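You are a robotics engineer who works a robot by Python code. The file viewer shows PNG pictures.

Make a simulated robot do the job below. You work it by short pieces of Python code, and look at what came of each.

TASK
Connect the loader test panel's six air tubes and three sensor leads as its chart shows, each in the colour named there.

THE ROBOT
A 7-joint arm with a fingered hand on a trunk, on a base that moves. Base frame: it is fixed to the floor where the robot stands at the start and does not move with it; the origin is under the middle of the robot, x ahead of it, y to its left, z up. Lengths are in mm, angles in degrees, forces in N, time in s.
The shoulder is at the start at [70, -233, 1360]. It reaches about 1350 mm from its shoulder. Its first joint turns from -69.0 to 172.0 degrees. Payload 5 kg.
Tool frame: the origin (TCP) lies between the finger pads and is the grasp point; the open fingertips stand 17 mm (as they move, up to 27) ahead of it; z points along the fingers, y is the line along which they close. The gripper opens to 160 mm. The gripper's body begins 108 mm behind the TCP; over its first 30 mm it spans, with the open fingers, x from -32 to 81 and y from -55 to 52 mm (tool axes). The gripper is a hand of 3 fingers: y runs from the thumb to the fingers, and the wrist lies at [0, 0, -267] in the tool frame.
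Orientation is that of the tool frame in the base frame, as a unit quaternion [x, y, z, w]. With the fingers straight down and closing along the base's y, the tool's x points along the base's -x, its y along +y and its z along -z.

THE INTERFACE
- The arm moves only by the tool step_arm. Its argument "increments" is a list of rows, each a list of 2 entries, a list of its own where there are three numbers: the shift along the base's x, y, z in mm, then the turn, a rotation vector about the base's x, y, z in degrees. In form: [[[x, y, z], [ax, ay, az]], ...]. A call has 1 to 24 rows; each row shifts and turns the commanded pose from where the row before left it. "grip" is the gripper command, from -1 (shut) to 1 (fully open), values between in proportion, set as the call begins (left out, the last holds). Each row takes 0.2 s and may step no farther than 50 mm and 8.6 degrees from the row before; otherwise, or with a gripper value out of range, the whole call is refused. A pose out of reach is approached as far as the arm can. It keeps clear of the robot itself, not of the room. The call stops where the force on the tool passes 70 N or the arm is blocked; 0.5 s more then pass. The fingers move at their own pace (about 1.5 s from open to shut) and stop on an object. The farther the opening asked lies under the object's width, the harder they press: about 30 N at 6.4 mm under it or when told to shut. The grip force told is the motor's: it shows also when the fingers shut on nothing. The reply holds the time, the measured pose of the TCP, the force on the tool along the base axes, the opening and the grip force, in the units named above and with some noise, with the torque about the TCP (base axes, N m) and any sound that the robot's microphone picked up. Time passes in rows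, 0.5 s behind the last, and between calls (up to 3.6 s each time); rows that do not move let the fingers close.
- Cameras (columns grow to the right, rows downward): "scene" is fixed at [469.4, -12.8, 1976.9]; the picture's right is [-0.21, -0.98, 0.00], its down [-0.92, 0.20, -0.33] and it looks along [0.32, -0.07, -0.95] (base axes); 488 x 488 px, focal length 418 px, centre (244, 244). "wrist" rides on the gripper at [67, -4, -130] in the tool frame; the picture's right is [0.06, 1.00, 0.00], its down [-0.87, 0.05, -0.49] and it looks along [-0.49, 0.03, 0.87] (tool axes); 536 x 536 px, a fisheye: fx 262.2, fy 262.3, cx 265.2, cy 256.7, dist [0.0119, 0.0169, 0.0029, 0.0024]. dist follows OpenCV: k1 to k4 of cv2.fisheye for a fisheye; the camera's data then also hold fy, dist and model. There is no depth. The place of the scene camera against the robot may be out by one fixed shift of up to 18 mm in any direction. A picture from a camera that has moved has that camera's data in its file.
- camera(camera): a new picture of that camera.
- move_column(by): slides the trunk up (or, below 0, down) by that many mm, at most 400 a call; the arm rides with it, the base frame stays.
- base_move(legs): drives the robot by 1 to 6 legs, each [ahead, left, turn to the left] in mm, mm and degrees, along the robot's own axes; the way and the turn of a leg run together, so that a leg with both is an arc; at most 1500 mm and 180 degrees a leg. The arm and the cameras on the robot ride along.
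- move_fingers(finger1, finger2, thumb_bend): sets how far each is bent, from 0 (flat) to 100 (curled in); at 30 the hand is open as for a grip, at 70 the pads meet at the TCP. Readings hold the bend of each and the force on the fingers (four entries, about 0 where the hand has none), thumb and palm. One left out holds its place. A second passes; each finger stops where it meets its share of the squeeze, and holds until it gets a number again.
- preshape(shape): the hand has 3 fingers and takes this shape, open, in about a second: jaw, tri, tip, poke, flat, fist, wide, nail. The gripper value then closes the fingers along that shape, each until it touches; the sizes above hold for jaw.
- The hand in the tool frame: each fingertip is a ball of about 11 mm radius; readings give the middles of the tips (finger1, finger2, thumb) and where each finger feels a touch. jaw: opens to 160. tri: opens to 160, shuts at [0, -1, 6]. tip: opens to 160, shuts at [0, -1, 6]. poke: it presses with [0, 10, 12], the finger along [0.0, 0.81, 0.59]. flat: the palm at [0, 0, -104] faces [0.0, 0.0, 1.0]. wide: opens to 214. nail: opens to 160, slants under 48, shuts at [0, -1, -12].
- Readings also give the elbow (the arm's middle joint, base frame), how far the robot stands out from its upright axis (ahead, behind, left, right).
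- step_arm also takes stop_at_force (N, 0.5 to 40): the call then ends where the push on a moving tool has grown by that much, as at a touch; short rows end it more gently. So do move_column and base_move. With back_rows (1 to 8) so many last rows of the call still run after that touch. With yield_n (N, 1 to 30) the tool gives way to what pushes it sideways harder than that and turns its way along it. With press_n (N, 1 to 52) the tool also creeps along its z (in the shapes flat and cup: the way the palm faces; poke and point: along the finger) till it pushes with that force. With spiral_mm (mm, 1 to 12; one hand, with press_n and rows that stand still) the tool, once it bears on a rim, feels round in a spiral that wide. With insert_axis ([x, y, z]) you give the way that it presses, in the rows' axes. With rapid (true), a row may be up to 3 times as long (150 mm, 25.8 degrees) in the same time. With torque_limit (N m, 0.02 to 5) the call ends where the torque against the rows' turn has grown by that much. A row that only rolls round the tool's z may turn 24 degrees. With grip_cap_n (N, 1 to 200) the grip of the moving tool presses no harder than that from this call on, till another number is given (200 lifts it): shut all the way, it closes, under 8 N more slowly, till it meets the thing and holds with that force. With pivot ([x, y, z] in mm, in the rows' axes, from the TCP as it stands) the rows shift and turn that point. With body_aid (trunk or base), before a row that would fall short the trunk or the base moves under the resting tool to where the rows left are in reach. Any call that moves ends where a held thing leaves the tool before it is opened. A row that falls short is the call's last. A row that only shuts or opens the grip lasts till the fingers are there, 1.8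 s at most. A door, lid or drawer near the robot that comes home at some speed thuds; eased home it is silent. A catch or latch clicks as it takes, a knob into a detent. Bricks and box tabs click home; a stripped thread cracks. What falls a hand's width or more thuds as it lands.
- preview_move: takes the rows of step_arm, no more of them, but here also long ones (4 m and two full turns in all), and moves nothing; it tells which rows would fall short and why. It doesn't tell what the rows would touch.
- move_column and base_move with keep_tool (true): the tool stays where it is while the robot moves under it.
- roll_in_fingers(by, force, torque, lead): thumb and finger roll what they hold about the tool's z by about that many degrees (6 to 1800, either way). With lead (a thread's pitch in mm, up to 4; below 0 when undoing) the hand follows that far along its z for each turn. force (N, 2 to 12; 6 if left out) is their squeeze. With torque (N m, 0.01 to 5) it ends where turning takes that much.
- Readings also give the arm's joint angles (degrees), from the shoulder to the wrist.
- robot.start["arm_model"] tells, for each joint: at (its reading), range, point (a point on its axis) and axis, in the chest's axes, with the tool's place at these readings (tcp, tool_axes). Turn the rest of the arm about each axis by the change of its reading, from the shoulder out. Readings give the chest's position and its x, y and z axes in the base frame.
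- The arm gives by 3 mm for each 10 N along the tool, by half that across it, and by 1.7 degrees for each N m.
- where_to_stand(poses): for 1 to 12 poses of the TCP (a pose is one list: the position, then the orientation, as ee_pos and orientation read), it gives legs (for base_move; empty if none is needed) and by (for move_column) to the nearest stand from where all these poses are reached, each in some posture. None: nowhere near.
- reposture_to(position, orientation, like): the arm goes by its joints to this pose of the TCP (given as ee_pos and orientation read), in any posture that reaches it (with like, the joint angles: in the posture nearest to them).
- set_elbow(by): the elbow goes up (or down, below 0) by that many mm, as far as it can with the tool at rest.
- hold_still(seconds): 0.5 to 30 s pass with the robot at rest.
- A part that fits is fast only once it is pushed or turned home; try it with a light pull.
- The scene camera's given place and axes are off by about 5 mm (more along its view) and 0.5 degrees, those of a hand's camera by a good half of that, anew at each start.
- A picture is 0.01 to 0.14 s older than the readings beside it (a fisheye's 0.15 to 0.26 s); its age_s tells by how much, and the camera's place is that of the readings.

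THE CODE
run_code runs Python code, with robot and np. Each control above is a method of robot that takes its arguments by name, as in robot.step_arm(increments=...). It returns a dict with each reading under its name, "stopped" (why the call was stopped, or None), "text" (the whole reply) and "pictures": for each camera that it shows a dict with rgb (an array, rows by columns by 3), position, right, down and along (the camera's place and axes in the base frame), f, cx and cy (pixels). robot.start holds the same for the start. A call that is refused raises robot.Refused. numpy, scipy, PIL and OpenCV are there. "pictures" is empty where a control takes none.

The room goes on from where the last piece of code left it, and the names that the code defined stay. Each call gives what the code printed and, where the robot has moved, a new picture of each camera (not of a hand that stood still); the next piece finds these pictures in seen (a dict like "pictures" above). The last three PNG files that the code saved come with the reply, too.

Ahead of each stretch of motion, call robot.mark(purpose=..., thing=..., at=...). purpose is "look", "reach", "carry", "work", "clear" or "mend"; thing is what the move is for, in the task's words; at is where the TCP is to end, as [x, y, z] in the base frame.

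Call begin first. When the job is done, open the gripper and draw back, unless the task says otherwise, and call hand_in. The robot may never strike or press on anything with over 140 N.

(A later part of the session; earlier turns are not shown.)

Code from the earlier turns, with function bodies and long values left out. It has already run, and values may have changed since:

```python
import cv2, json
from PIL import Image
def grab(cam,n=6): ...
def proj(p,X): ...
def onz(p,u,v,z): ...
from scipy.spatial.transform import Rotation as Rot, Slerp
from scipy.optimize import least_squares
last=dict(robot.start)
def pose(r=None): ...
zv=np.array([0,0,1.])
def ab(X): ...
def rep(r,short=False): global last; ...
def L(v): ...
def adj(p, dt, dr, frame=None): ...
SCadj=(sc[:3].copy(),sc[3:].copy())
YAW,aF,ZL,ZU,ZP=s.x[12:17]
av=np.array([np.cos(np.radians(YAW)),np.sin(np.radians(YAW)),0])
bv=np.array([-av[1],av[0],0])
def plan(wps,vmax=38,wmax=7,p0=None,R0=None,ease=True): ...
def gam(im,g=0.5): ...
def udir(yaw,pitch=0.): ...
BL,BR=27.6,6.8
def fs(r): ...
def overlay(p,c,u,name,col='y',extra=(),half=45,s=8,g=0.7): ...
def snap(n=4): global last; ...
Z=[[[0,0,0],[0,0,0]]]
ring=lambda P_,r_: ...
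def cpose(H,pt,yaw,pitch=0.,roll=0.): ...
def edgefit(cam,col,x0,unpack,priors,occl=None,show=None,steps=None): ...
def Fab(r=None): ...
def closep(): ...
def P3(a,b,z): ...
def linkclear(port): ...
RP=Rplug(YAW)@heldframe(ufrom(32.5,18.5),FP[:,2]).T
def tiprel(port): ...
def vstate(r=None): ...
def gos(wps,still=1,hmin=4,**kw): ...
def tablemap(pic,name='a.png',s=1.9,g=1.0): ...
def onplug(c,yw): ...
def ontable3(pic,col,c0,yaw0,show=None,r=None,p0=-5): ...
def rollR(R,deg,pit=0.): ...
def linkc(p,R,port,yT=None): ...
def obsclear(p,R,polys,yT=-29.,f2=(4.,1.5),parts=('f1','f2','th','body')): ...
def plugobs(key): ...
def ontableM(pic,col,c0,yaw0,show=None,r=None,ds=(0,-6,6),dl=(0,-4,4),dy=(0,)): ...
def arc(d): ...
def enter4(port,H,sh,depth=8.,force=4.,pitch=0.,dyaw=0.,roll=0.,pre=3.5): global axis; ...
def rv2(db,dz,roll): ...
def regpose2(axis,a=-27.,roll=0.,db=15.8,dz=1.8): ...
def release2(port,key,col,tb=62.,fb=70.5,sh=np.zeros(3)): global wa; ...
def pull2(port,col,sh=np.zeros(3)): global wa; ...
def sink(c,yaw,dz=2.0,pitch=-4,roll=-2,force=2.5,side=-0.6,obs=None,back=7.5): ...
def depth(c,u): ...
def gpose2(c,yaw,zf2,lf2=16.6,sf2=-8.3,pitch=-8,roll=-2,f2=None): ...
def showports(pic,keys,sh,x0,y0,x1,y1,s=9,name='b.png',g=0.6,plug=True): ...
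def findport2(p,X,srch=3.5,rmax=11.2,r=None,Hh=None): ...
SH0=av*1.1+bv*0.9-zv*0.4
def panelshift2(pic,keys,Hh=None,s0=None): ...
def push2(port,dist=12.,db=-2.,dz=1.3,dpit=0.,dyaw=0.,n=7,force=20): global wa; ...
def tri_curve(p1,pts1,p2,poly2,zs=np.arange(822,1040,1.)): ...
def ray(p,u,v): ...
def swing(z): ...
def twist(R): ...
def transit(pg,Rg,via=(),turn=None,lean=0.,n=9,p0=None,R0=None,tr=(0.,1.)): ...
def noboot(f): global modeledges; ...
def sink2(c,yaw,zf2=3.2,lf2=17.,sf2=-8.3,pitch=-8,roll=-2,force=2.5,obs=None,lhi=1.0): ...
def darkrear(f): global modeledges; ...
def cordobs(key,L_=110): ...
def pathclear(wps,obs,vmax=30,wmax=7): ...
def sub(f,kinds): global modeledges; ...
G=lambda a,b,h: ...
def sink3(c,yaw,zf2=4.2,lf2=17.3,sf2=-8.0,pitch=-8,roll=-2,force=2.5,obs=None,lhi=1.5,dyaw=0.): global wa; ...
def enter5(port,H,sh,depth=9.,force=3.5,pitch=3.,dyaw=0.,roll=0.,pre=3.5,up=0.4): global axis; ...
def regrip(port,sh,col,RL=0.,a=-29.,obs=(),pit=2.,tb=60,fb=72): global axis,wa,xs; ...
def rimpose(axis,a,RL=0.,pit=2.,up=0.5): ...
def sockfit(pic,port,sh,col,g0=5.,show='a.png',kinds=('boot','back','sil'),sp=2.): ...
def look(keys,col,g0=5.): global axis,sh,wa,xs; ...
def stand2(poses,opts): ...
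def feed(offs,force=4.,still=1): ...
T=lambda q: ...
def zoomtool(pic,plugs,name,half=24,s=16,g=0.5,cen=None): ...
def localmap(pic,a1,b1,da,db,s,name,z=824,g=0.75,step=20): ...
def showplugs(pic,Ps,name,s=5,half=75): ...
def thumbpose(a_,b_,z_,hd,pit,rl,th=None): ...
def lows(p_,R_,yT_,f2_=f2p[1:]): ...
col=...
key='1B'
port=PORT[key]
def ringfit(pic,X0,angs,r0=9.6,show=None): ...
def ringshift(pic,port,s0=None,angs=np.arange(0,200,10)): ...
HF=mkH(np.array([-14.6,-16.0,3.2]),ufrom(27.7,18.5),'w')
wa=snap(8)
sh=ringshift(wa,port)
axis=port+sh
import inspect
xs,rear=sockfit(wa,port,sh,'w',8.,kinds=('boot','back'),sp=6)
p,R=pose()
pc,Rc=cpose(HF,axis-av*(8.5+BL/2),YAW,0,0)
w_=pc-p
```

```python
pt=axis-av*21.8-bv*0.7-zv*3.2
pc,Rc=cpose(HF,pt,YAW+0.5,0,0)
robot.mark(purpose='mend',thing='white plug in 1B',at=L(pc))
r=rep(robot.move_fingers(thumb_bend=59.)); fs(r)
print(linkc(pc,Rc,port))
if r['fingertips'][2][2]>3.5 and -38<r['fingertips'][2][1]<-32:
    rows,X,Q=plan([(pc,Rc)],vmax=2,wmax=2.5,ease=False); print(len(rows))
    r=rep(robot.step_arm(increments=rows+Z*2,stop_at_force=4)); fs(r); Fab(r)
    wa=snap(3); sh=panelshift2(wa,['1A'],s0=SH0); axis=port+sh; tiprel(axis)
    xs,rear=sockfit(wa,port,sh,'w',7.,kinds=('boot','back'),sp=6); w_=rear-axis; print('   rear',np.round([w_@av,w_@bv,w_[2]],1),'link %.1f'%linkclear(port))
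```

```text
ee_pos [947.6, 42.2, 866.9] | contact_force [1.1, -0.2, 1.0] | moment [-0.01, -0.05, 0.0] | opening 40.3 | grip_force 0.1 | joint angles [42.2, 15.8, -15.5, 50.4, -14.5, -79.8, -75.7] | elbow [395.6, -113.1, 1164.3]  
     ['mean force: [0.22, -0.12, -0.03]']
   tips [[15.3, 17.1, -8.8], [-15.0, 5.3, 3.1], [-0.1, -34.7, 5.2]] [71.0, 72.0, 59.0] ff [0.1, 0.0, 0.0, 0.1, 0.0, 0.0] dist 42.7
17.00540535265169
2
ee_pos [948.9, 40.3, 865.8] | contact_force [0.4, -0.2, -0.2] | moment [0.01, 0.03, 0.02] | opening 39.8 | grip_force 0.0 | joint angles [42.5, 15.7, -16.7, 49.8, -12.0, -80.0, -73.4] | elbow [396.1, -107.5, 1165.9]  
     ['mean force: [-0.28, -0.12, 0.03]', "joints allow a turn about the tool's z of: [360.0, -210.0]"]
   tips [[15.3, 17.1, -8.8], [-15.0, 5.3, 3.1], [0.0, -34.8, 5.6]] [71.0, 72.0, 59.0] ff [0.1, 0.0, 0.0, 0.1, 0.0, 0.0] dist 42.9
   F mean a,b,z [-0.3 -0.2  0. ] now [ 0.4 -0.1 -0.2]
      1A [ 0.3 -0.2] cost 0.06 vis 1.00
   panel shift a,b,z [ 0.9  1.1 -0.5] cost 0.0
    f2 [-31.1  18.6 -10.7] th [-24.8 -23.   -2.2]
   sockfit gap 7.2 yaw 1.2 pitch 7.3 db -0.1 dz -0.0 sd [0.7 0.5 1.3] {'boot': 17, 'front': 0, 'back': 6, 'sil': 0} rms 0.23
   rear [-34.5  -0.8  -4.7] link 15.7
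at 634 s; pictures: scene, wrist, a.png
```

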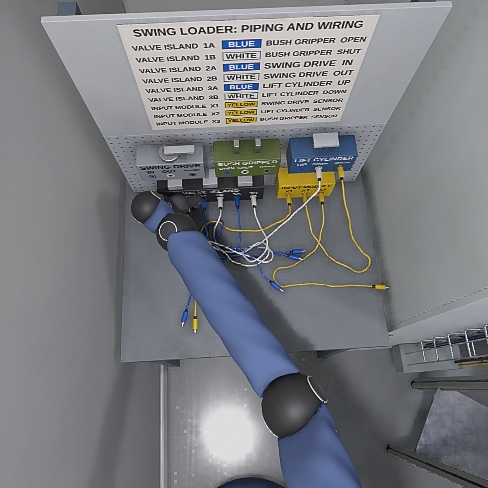

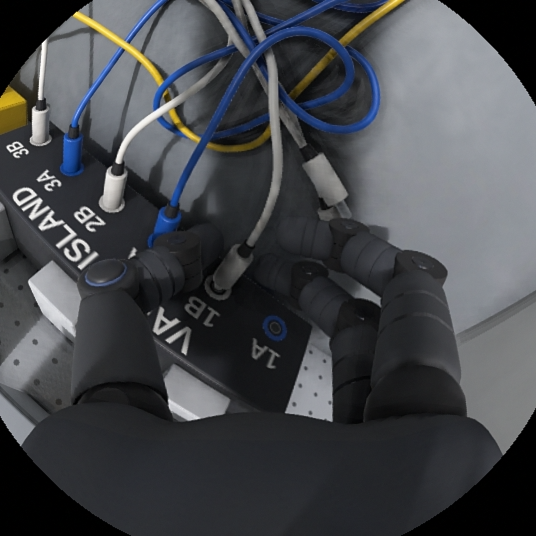

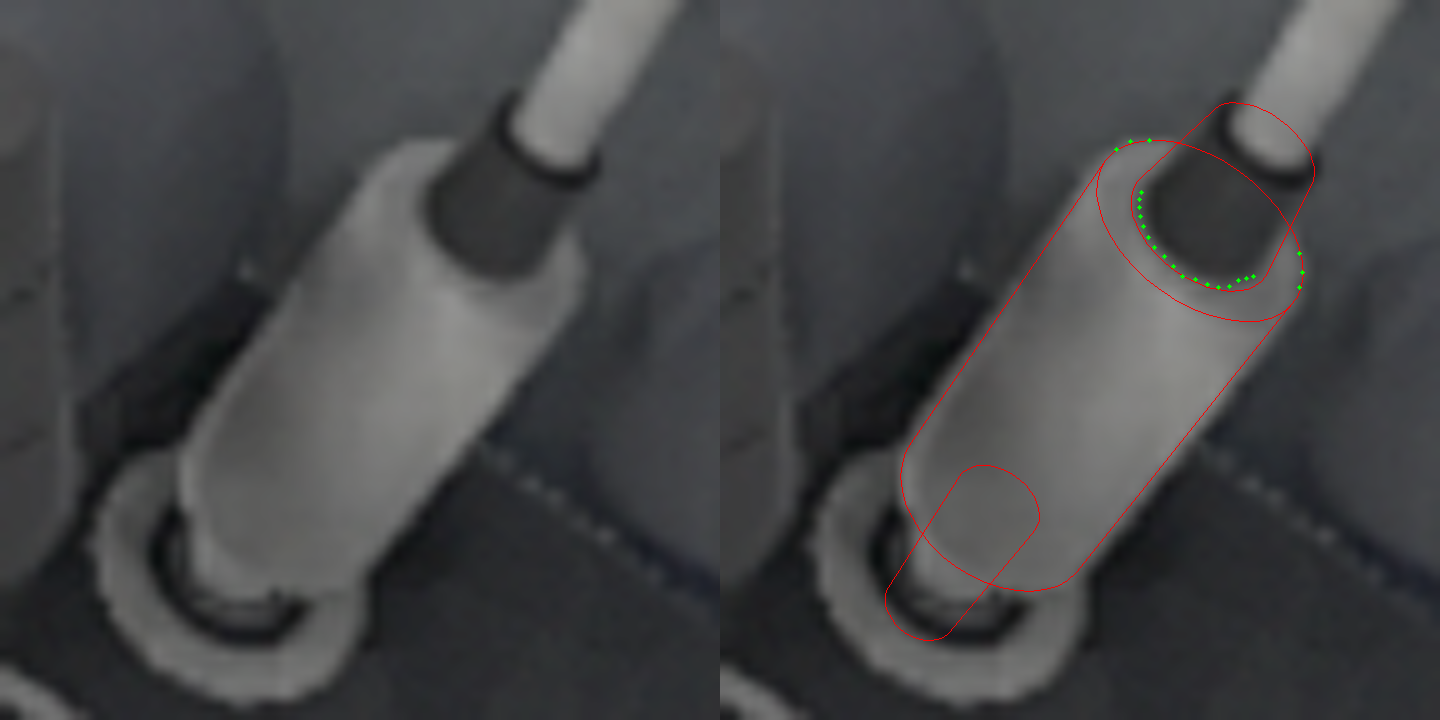

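```python
r=rep(robot.move_fingers(thumb_bend=62.5,finger2=76.)); fs(r); Fab(r); vstate()
wa=snap(2); tiprel(axis)
```

```text
ee_pos [949.0, 40.5, 865.5] | contact_force [0.1, 0.9, -1.0] | moment [0.03, 0.02, 0.01] | opening 34.2 | grip_force 6.8 | joint angles [42.5, 15.7, -16.7, 49.7, -12.1, -80.0, -73.5] | elbow [396.1, -107.5, 1165.9]  
     ['mean force: [0.23, -0.17, -0.24]', 'touch: [-, [-10.8, -9.1, -1.6], [-4.4, -21.4, 1.1]]']
   tips [[15.3, 17.1, -8.8], [-15.3, -2.4, -2.8], [0.4, -28.2, 5.1]] [71.0, 76.0, 62.0] ff [0.0, 6.8, 0.1, 0.0, 6.4, 0.0] dist 31.2
   F mean a,b,z [ 0.3 -0.1 -0.2] now [-0.   0.9 -1. ]
   dist 31.2  f2 touch offset [ 4.5 -6.7  1.2] 8.2  thumb offset [-4.8  6.8 -4. ]
    f2 [-29.2  13.8  -2.9] th [-28.2 -17.3  -4.2] touch-f2 [-29.6   5.7  -2.5] touch-th [-28.5  -8.4  -2. ]
at 635 s; pictures: scene, wrist
```

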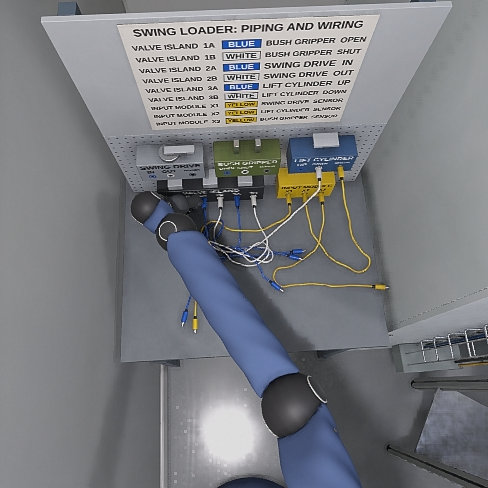

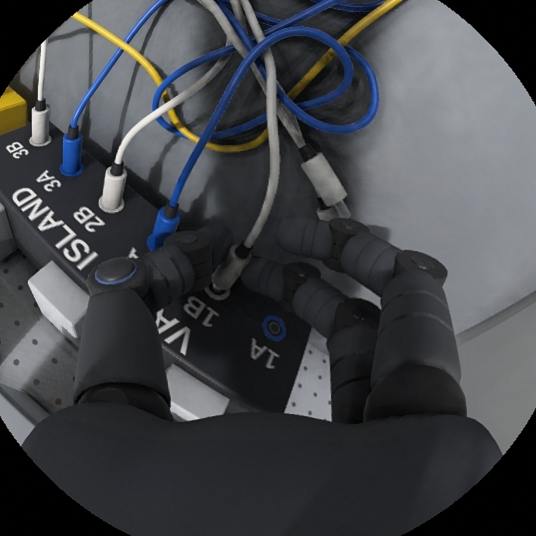

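```python
r=rep(robot.move_fingers(thumb_bend=65.5,finger2=80.)); fs(r); Fab(r); vstate()
r=rep(robot.hold_still(seconds=0.6)); fs(r); Fab(r); vstate()
o=look(['1A'],'w',7.)
```

```text
ee_pos [949.4, 40.1, 865.5] | contact_force [0.0, 0.1, -0.6] | moment [0.0, 0.03, -0.02] | opening 31.6 | grip_force 23.1 | joint angles [42.5, 15.7, -16.7, 49.7, -12.1, -80.0, -73.5] | elbow [396.1, -107.5, 1165.9]  
     ['mean force: [0.55, -0.06, 0.11]', 'touch: [-, [-11.9, -8.3, -3.1], [-4.1, -18.6, 1.9]]']
   tips [[15.3, 17.1, -8.8], [-15.1, -1.8, -6.0], [0.0, -23.7, 7.6]] [71.0, 77.0, 66.0] ff [0.0, 23.8, 0.1, 0.0, 23.2, 0.0] dist 29.9
   F mean a,b,z [0.6 0.  0.1] now [-0.   0.1 -0.6]
   dist 29.9  f2 touch offset [ 3.2 -6.5  2.9] 7.8  thumb offset [-4.1  5.1 -5.7]
ee_pos [949.4, 40.2, 865.5] | contact_force [1.6, -1.1, 0.7] | moment [0.02, 0.0, 0.0] | opening 31.6 | grip_force 23.1 | joint angles [42.5, 15.7, -16.7, 49.7, -12.1, -80.0, -73.5] | elbow [396.1, -107.5, 1165.9]  
     ['mean force: [2.26, -0.57, 0.01]', 'touch: [-, [-10.8, -7.4, -3.7], [-5.1, -19.3, 0.9]]']
   tips [[15.3, 17.1, -8.8], [-15.1, -1.8, -6.0], [0.3, -24.2, 6.3]] [71.0, 77.0, 66.0] ff [0.0, 24.0, 0.1, 0.0, 23.0, 0.0] dist 29.8
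   F mean a,b,z [ 2.3 -0.2  0. ] now [ 1.7 -0.9  0.7]
   dist 29.8  f2 touch offset [ 4.3 -5.6  2.3] 7.4  thumb offset [-5.4  4.9 -5.4]
      1A [0.3 0. ] cost 0.08 vis 1.00
   panel shift a,b,z [ 1.   1.2 -0.3] cost 0.0
    f2 [-30.4  14.5  -0.4] th [-29.2 -14.6  -6.8] touch-f2 [-30.7   7.1  -1.3] touch-th [-28.6  -6.6  -2.6]
   touch mid rel. axis [-29.6   0.3  -1.9]
   sockfit gap 8.8 yaw 0.3 pitch 2.6 db -0.0 dz -0.0 sd [2.6 0.8 3.6] {'boot': 6, 'front': 0, 'back': 1, 'sil': 0} rms 0.09
   rear [-36.4  -0.2  -1.8] link 18.3
at 637 s; pictures: scene, wrist, a.png
```

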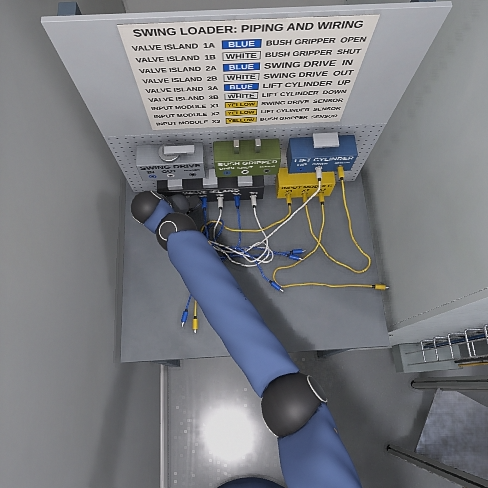

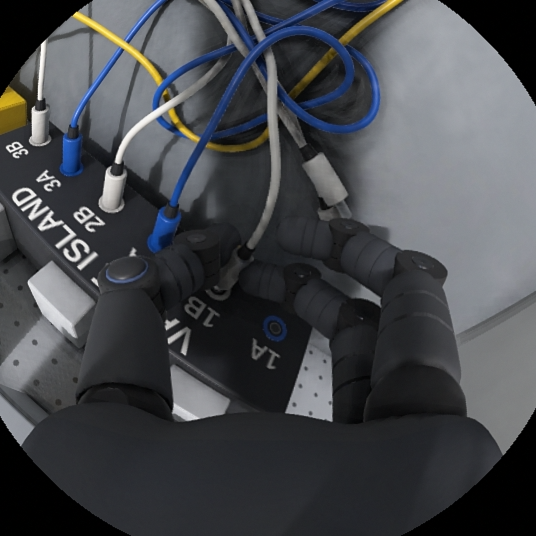

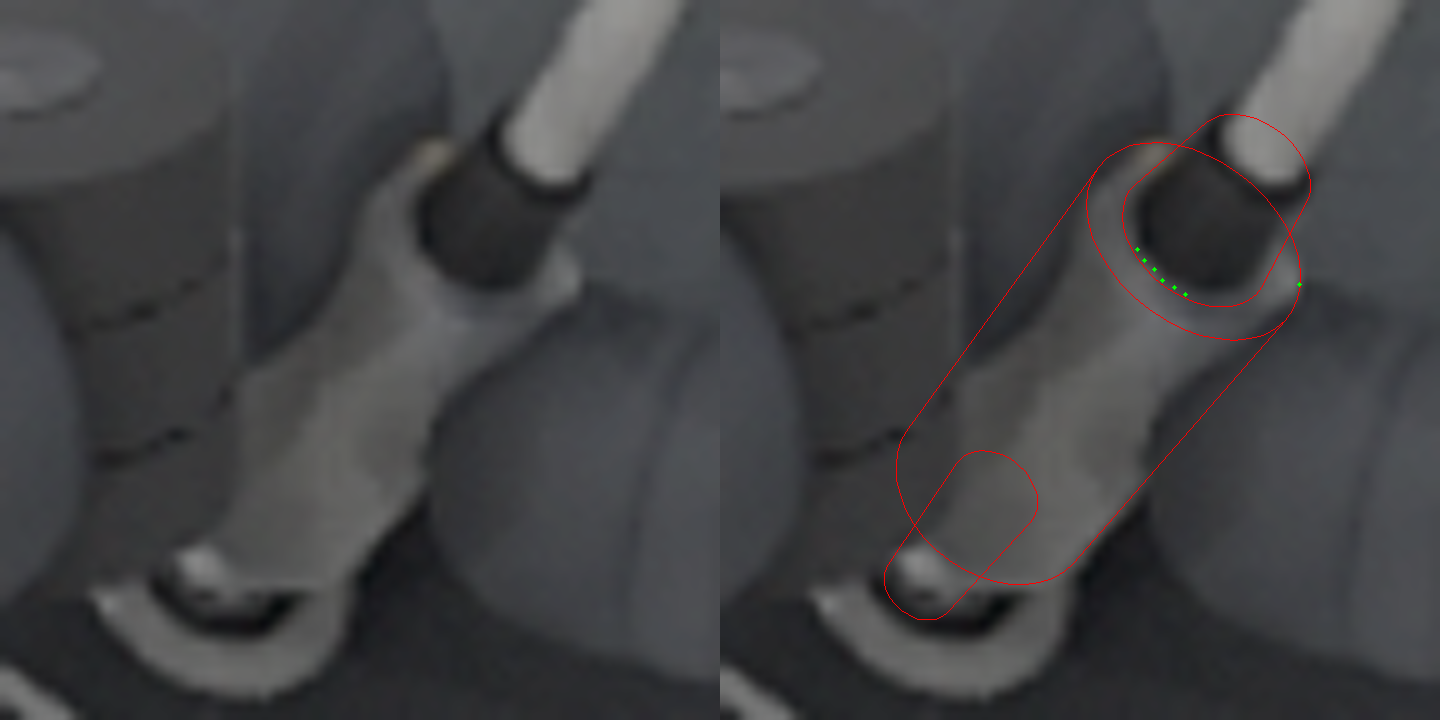

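```python
robot.mark(purpose='work',thing='white plug in 1B',at=L(pose()[0]+av*14+zv*2.5))
r=feed([(1.0,-0.2,1.5,0),(3,-0.4,1.9,0),(5,-0.6,2.0,0),(7,-0.8,2.1,0),(9,-1.0,2.2,0),(10.7,-1.2,2.4,0),(12.3,-1.4,2.6,0),(13.8,-1.6,2.8,0)],force=20,still=2)
wa=snap(3); tiprel(axis); print(linkclear(port))
overlay(wa,axis-av*(BL/2),av,'a.png',col,extra=[ring(axis,9.6)])
```

```text
hand clear {'f1': 39.7, 'f2': 4.1, 'th': -1.6, 'body': 18.7}
   link 4.5
ee_pos [959.7, 39.1, 863.3] | contact_force [-6.3, 4.8, -4.1] | moment [0.04, -0.05, 0.0] | opening 32.0 | grip_force 21.3 | joint angles [44.0, 15.6, -17.0, 46.8, -12.2, -78.5, -73.8] | elbow [406.2, -100.2, 1179.4]  
     ['mean force: [-9.38, 4.82, -3.91]', 'touch: [-, [-10.7, -9.5, -6.0], [-4.8, -19.5, -1.0]]', "joints allow a turn about the tool's z of: [360.0, -210.0]", 'heard: snap']
   tips [[15.3, 17.1, -8.8], [-15.0, -3.5, -8.5], [0.2, -26.3, 3.5]] [71.0, 78.0, 63.0] ff [0.0, 22.4, 0.0, 0.0, 19.9, 0.1] dist 29.9
   F mean a,b,z [-10.    3.4  -3.9] now [-6.9  3.8 -4.1]
   dist 29.9  f2 touch offset [ 4.3 -6.   2.5] 7.8  thumb offset [-5.   6.8 -4.5]
    f2 [-19.7  13.7   1.8] th [-18.2 -15.6  -4.3] touch-f2 [-19.7   6.    0.8] touch-th [-18.5  -6.4  -1.5]
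6.69464447288918
at 639 s; pictures: scene, wrist, a.png
```

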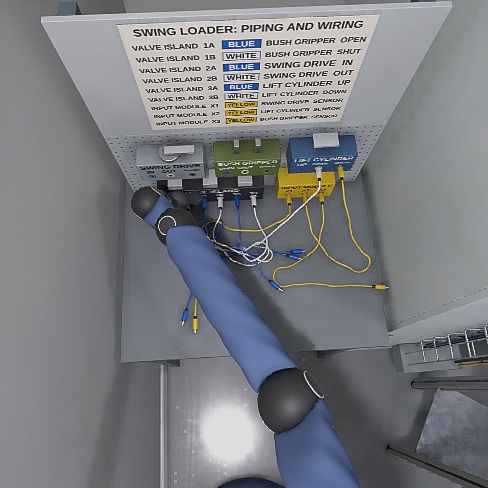

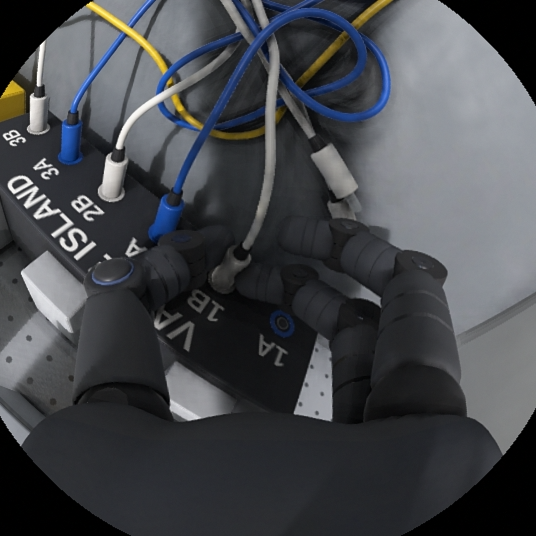

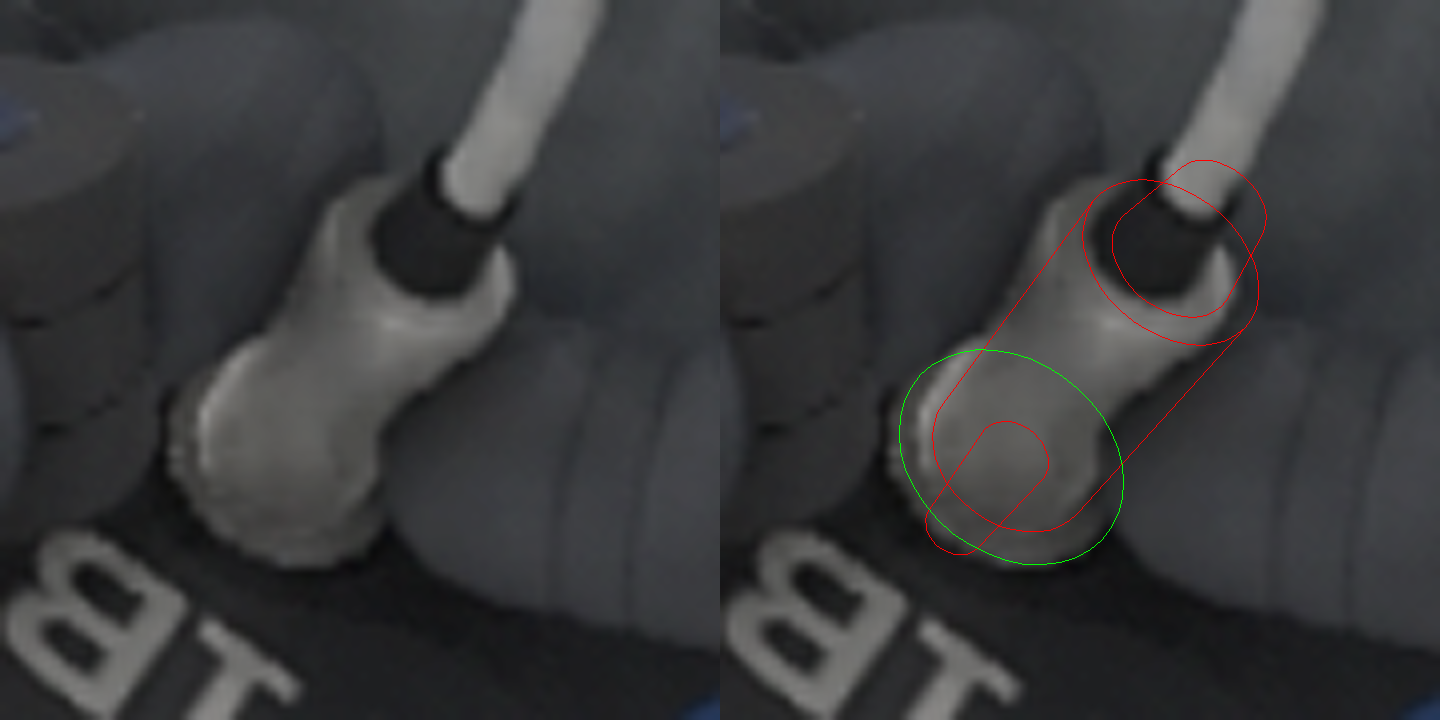

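```python
f=pull2(port,col,sh); print(f)
```

```text
F mean a,b,z [-10.    3.4  -3.9] now [-6.9  3.8 -4.1]
ee_pos [958.3, 37.8, 865.6] | contact_force [3.9, -0.8, 0.0] | moment [0.04, 0.04, 0.07] | opening 32.0 | grip_force 18.2 | joint angles [43.8, 15.7, -17.0, 47.5, -12.3, -78.8, -73.7] | elbow [404.2, -104.3, 1172.6]  
     ['mean force: [3.99, 0.17, 0.17]', 'touch: [-, [-11.5, -8.9, -5.9], [-4.8, -20.0, 0.2]]', "joints allow a turn about the tool's z of: [360.0, -210.0]"]
   F mean a,b,z [3.9 0.8 0.2] now [ 4.  -0.2  0. ]
    f2 [-20.2  13.    1.5] th [-19.5 -16.3  -4.3] touch-f2 [-20.9   6.4   2.3] touch-th [-19.5  -7.5  -0.8]
3.9219099863468507
at 641 s; pictures: scene, wrist, a.png
```

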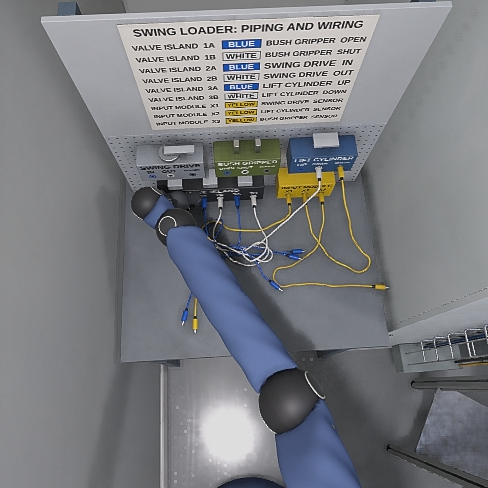

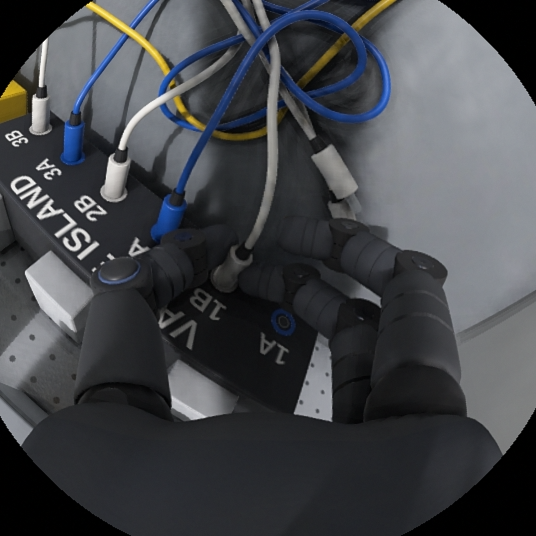

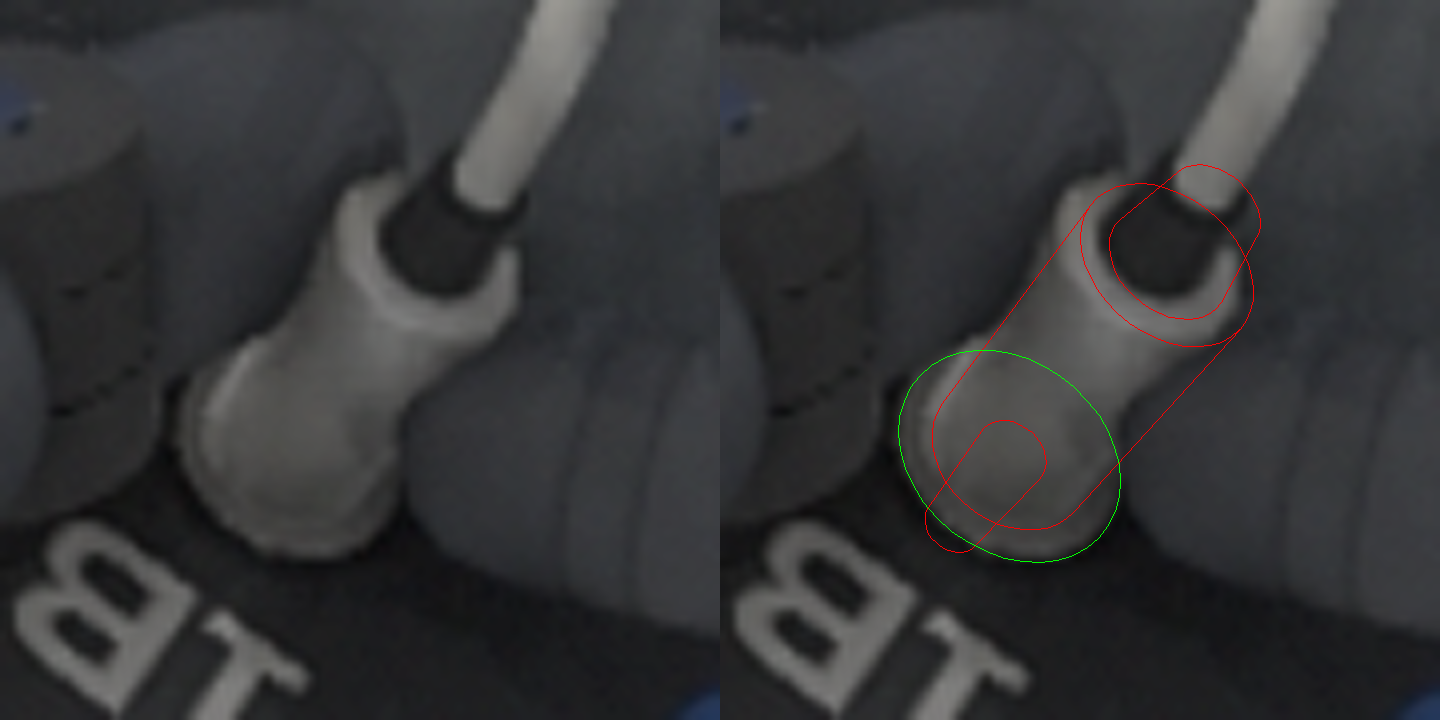

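```python
release2(port,key,col,59.5,71,sh)
p,R=pose()
r=gos([(p-av*3+zv*14,R),(p-av*16+zv*44+bv*3,R),(p-av*45+zv*62+bv*8,R)],still=2,vmax=16,stop_at_force=8); fs(r); Fab(r)
wa=snap(4); sc=adj(grab('scene',6),*SCadj)
```

```text
ee_pos [956.9, 38.0, 866.1] | contact_force [-0.7, -0.2, -0.2] | moment [0.0, 0.02, 0.0] | opening 40.0 | grip_force 0.1 | joint angles [43.7, 15.7, -17.0, 47.5, -12.2, -78.9, -73.6] | elbow [402.0, -103.4, 1176.4]  
     ['mean force: [0.89, 0.01, 0.0]']
   tips [[15.3, 17.1, -8.8], [-15.5, 9.2, 5.1], [-0.6, -34.9, 4.9]] [71.0, 71.0, 59.0] ff [0.0, 0.1, 0.0, 0.0, 0.0, 0.0] dist 46.5
   F mean a,b,z [0.9 0.1 0. ] now [-0.7 -0.3 -0.2]
    f2 [-23.3  20.3 -14.5] th [-16.  -24.   -2.1]
sim end q [ 39.  16. -13.  62. -14. -89. -73.] min margin 26 min clear 50 rows 8
   hand clear start 2 min 3 end 47
ee_pos [913.9, 52.9, 929.3] | contact_force [-0.7, 1.0, -0.5] | moment [0.01, 0.0, 0.0] | opening 40.0 | grip_force 0.0 | joint angles [38.7, 15.6, -13.1, 63.2, -14.8, -90.3, -72.3] | elbow [372.9, -115.1, 1141.3]  
     ['mean force: [0.31, -0.11, -0.15]', "joints allow a turn about the tool's z of: [360.0, -190.0]"]
   tips [[15.3, 17.1, -8.8], [-15.9, 8.7, 4.9], [-0.6, -34.9, 4.9]] [71.0, 71.0, 59.0] ff [0.0, 0.0, 0.0, 0.0, 0.0, 0.1] dist 46.2
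   F mean a,b,z [ 0.3 -0.1 -0.2] now [-0.8  0.9 -0.5]
at 646 s; pictures: scene, wrist, b.png
```

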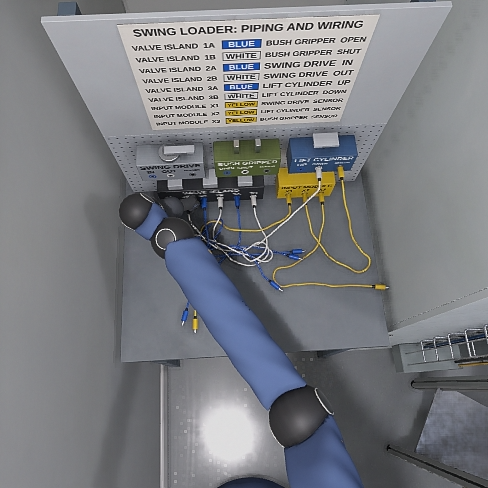

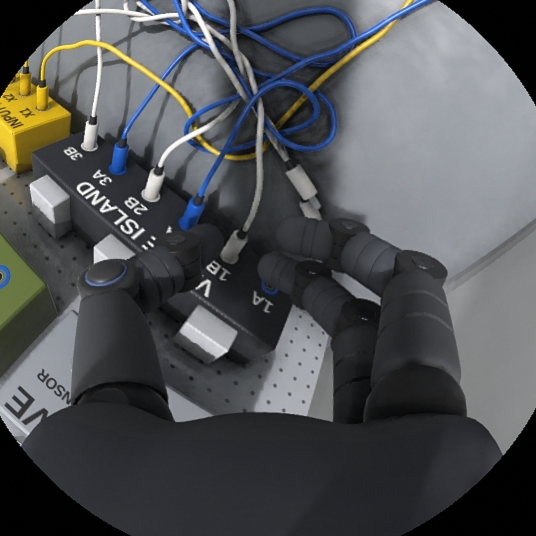

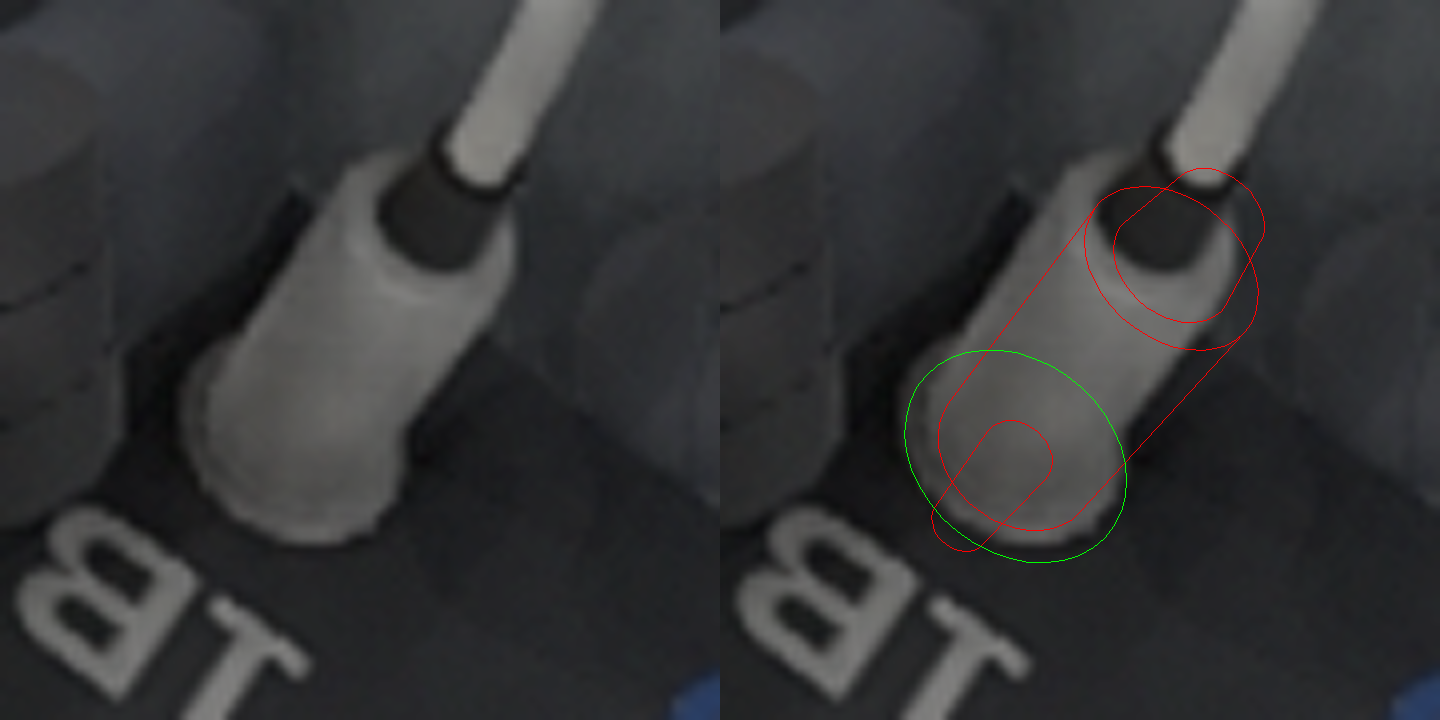

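```python
localmap(wa,980,260,300,340,3.6,'a.png',z=826,g=0.9)
Image.fromarray(cv2.resize(gam(wa['rgb'],0.9)[0:270,130:400],None,fx=4.5,fy=4.5,interpolation=cv2.INTER_CUBIC)).save('b.png')
tablemap(sc,'c.png')
```

```text
at 646 s; pictures: a.png, b.png, c.png
```

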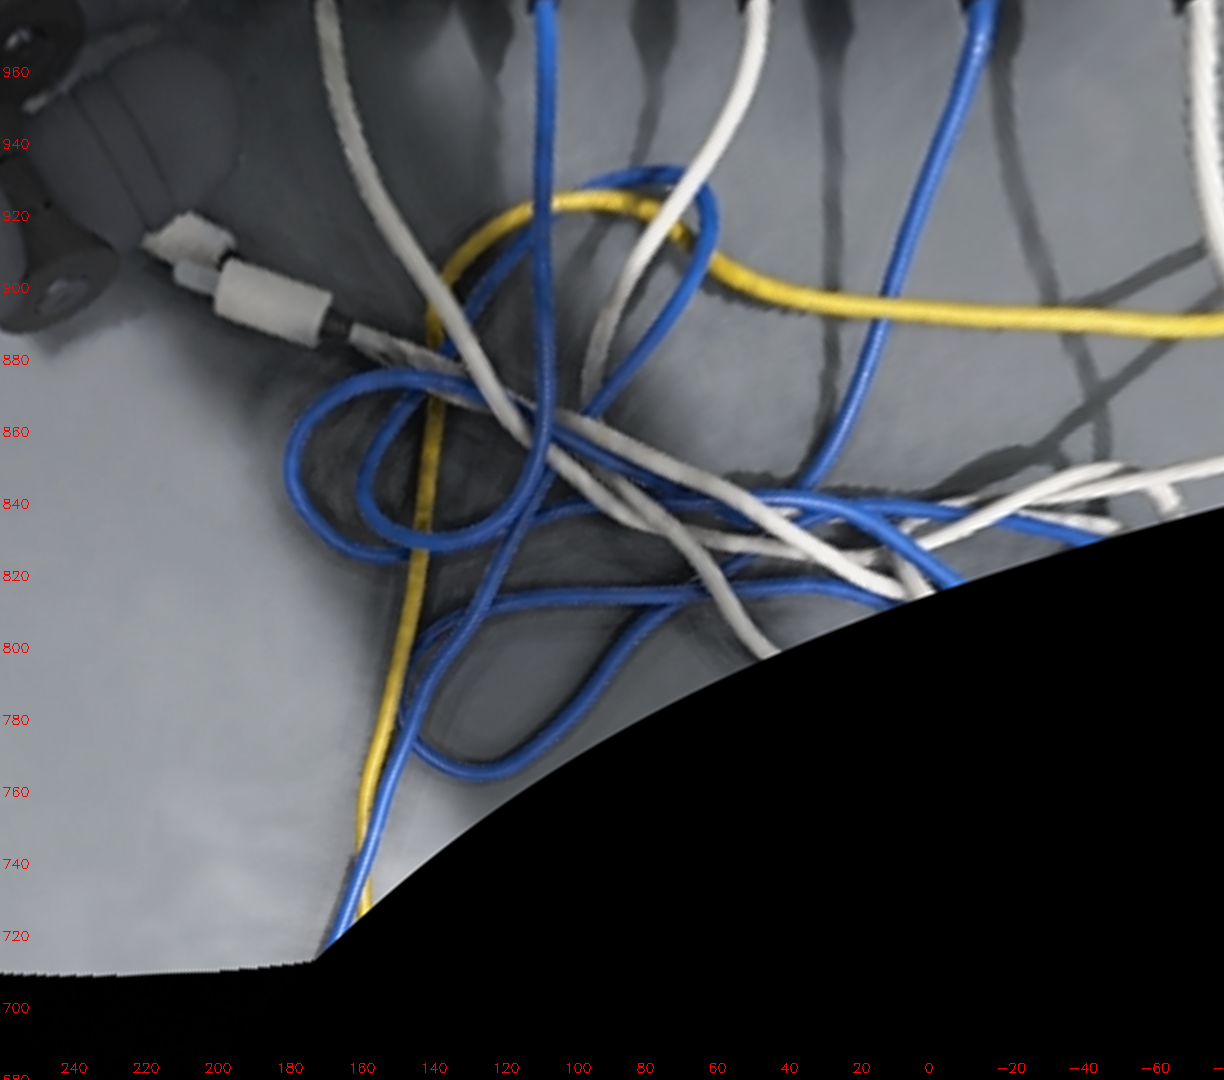

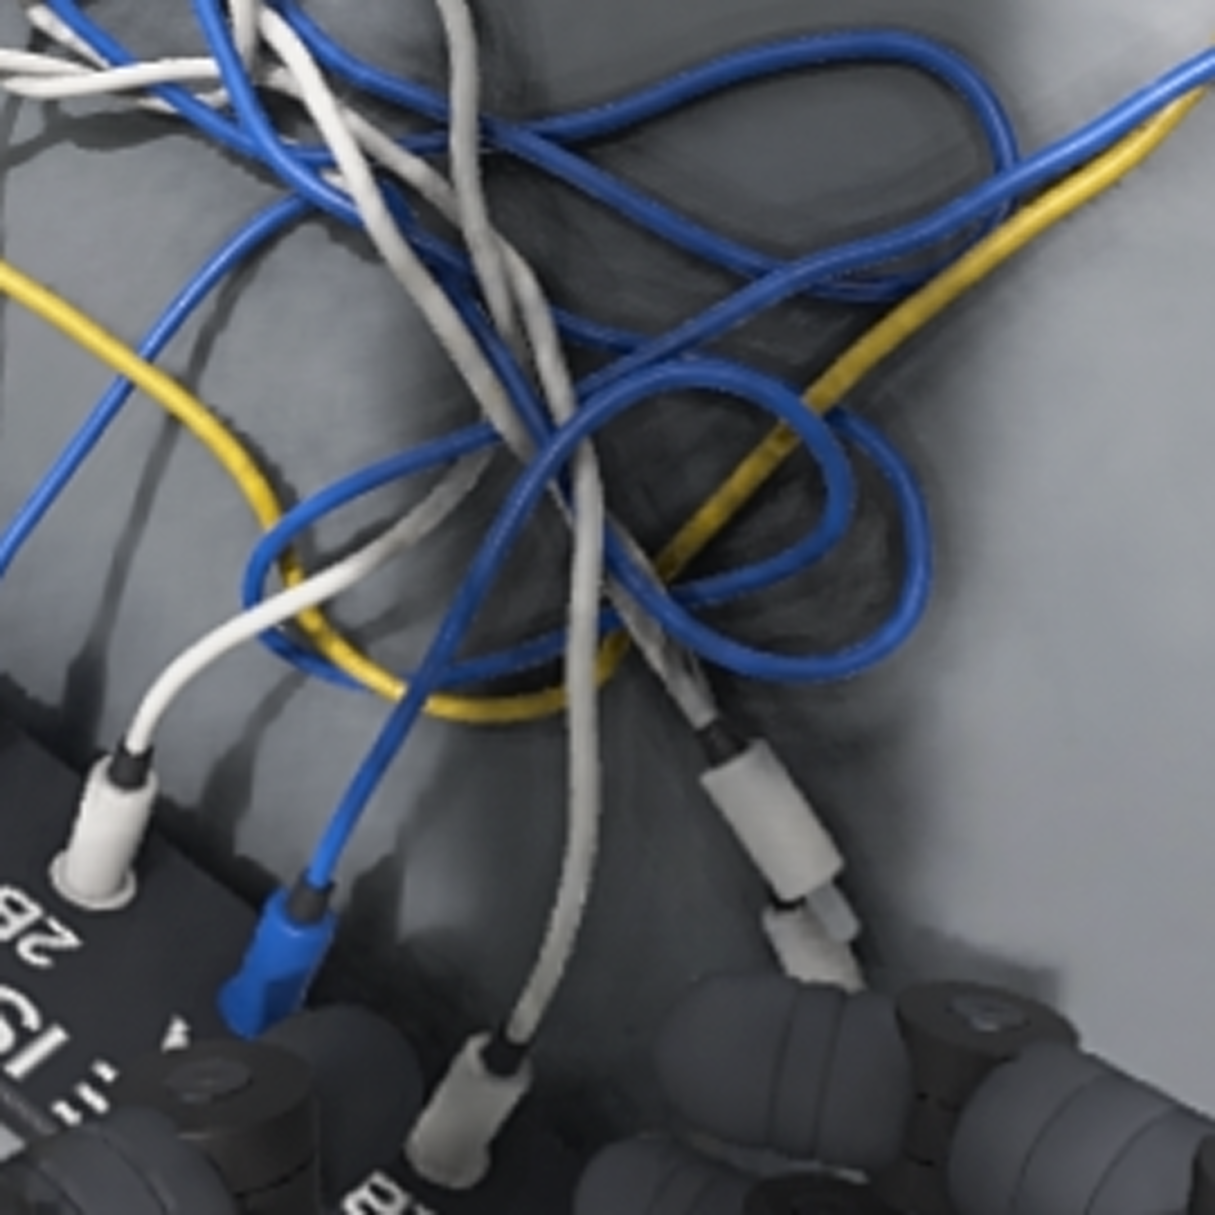

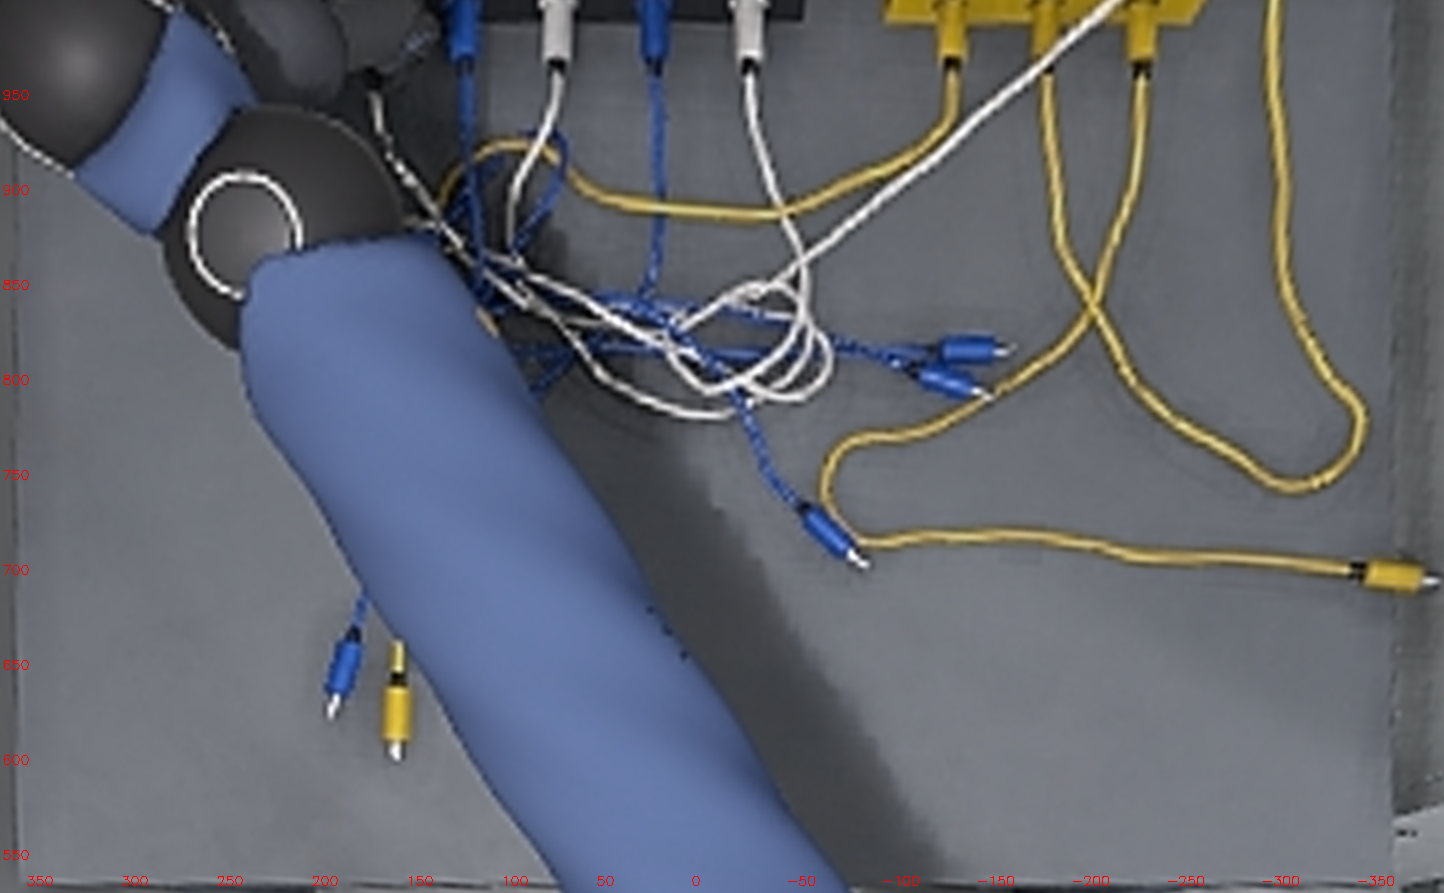

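```python
pnow,Rnow=pose()
old=dict(wa); old['position']=wa['position']+(np.array([958.3,37.8,865.6])-pnow)
def tri2(uv1,uv2,p1=old,p2=wa):
    s=least_squares(lambda X:np.r_[proj(p1,X)-uv1,proj(p2,X)-uv2],P3(890,170,830)); return np.r_[ab(s.x),s.x[2]].round(1),np.round(s.fun,1)
print('w5 centre',tri2((335,170),(301,182)))
print('w5 boot',tri2((318,143),(289.5,164.5)))
def un(x): return np.array(x[:3]),udir(x[3],x[4])
X0=onz(wa,301,182,835)
for z0 in (830,845,860):
    X0=onz(wa,301,182,z0)
    x,cnt,rms,sd=edgefit(wa,'w',np.r_[X0,YAW+72,0],un,lambda x:[(x[3]-YAW-72)/30,x[4]/15],None,'a.png'); print(np.round(ab(x[:3]),1),x[2].round(1),(x[3]-YAW).round(1),x[4].round(1),cnt,rms,sd.round(1))
```

```text
w5 centre (array([889.1, 182.2, 838.7]), array([ 0.3,  1.3, -0.5, -2. ]))
w5 boot (array([882. , 165.9, 842.4]), array([ 0.7,  1.1, -1.1, -1.7]))
[890.7 183.7] 837.1 70.6 1.3 {'boot': 17, 'front': 17, 'back': 6, 'sil': 26} 0.16615070264656306 [0.4 0.1 0.9 0.8 1.5]
[890.7 183.7] 837.1 70.6 1.3 {'boot': 17, 'front': 17, 'back': 6, 'sil': 26} 0.16619932953171515 [0.4 0.1 0.9 0.8 1.5]
[890.7 183.7] 837.1 70.6 1.3 {'boot': 17, 'front': 17, 'back': 6, 'sil': 26} 0.16622438796474723 [0.4 0.1 0.9 0.8 1.5]
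at 646 s; pictures: a.png
```

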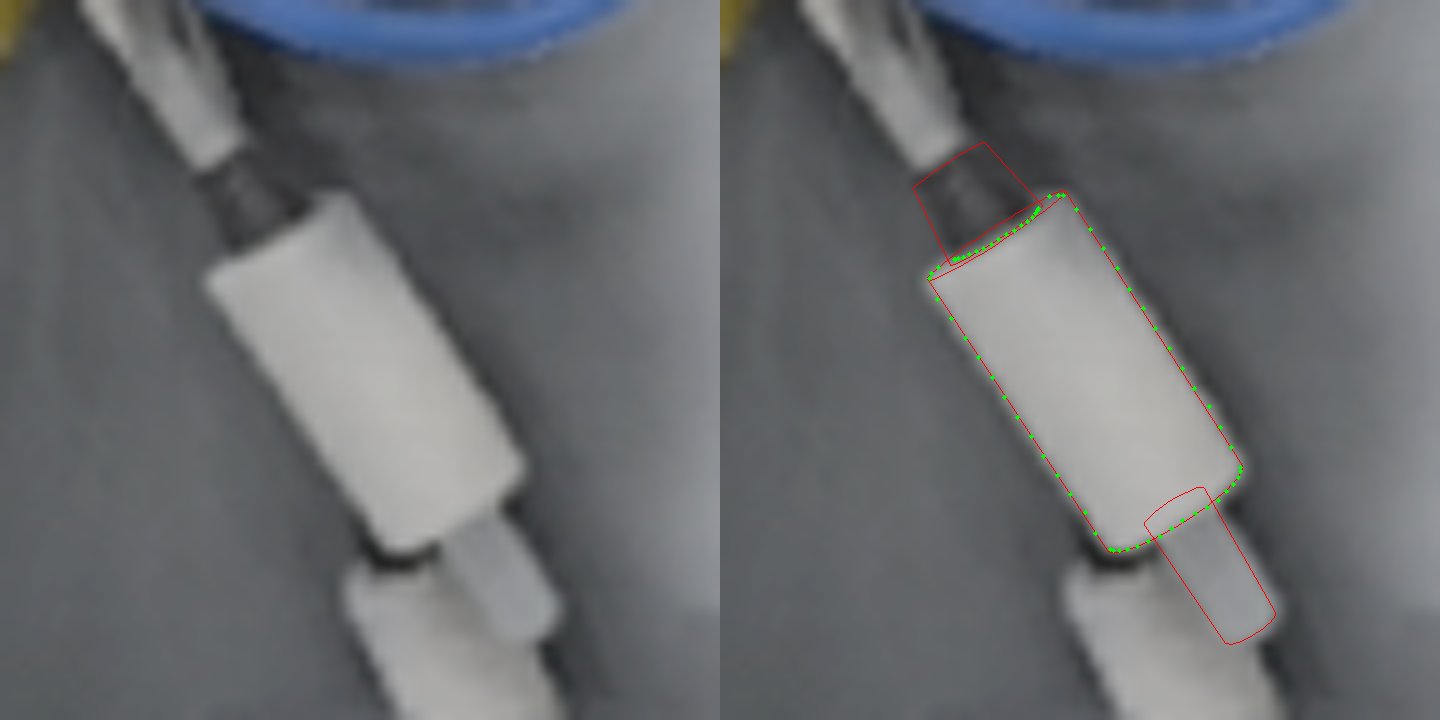

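```python
w5c=np.array(x[:3]); w5y=x[3]
Image.fromarray(cv2.resize(gam(sc['rgb'],0.8)[185:285,175:295],None,fx=10,fy=10,interpolation=cv2.INTER_CUBIC)).save('a.png')
def wpx(X,Y): return (130+(X+.5)/4.5-.5,(Y+.5)/4.5-.5)
def spx_from_map(X,Y):
    return proj(sc,P3(1000-Y/1.9,370-X/1.9,824))
poly=[spx_from_map(*q) for q in [(372,85),(380,125),(392,160),(425,200),(460,245),(490,275),(525,303)]]
C1B=tri_curve(wa,[wpx(*q) for q in [(520,1035),(560,950),(585,850),(585,750),(583,650),(588,550),(585,470),(560,400),(530,300)]],sc,poly,zs=np.arange(822,900,1.))
poly=[spx_from_map(*q) for q in [(465,65),(468,130),(472,200),(478,260),(485,300)]]
C2A=tri_curve(wa,[wpx(*q) for q in [(320,880),(360,790),(420,690),(470,590),(520,500),(570,440)]],sc,poly,zs=np.arange(822,900,1.))
```

```text
(245.16666666666669, 229.61111111111111) [932. 172. 882.] res 1.4
(254.05555555555554, 210.72222222222223) [927. 168. 861.] res 0.0
(259.6111111111111, 188.5) [904. 161. 866.] res 0.0
(259.6111111111111, 166.27777777777777) [889. 151. 864.] res 0.0
(259.16666666666663, 144.05555555555554) [878. 140. 857.] res 0.0
(260.27777777777777, 121.83333333333333) [867. 129. 846.] res 0.0
(259.6111111111111, 104.05555555555556) [859. 118. 835.] res 0.0
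(254.05555555555554, 88.5) [848. 111. 844.] res 0.0
(247.38888888888889, 66.27777777777777) [837.  95. 839.] res 0.0
(200.72222222222223, 195.16666666666666) [944. 122. 867.] res 0.0
(209.61111111111111, 175.16666666666666) [921. 121. 867.] res 0.0
(222.94444444444446, 152.94444444444446) [901. 120. 861.] res 0.0
(234.05555555555554, 130.72222222222223) [880. 119. 860.] res 0.0
(245.16666666666669, 110.72222222222223) [863. 118. 856.] res 0.0
(256.27777777777777, 97.38888888888889) [852. 116. 846.] res 0.0
at 646 s; pictures: a.png
```

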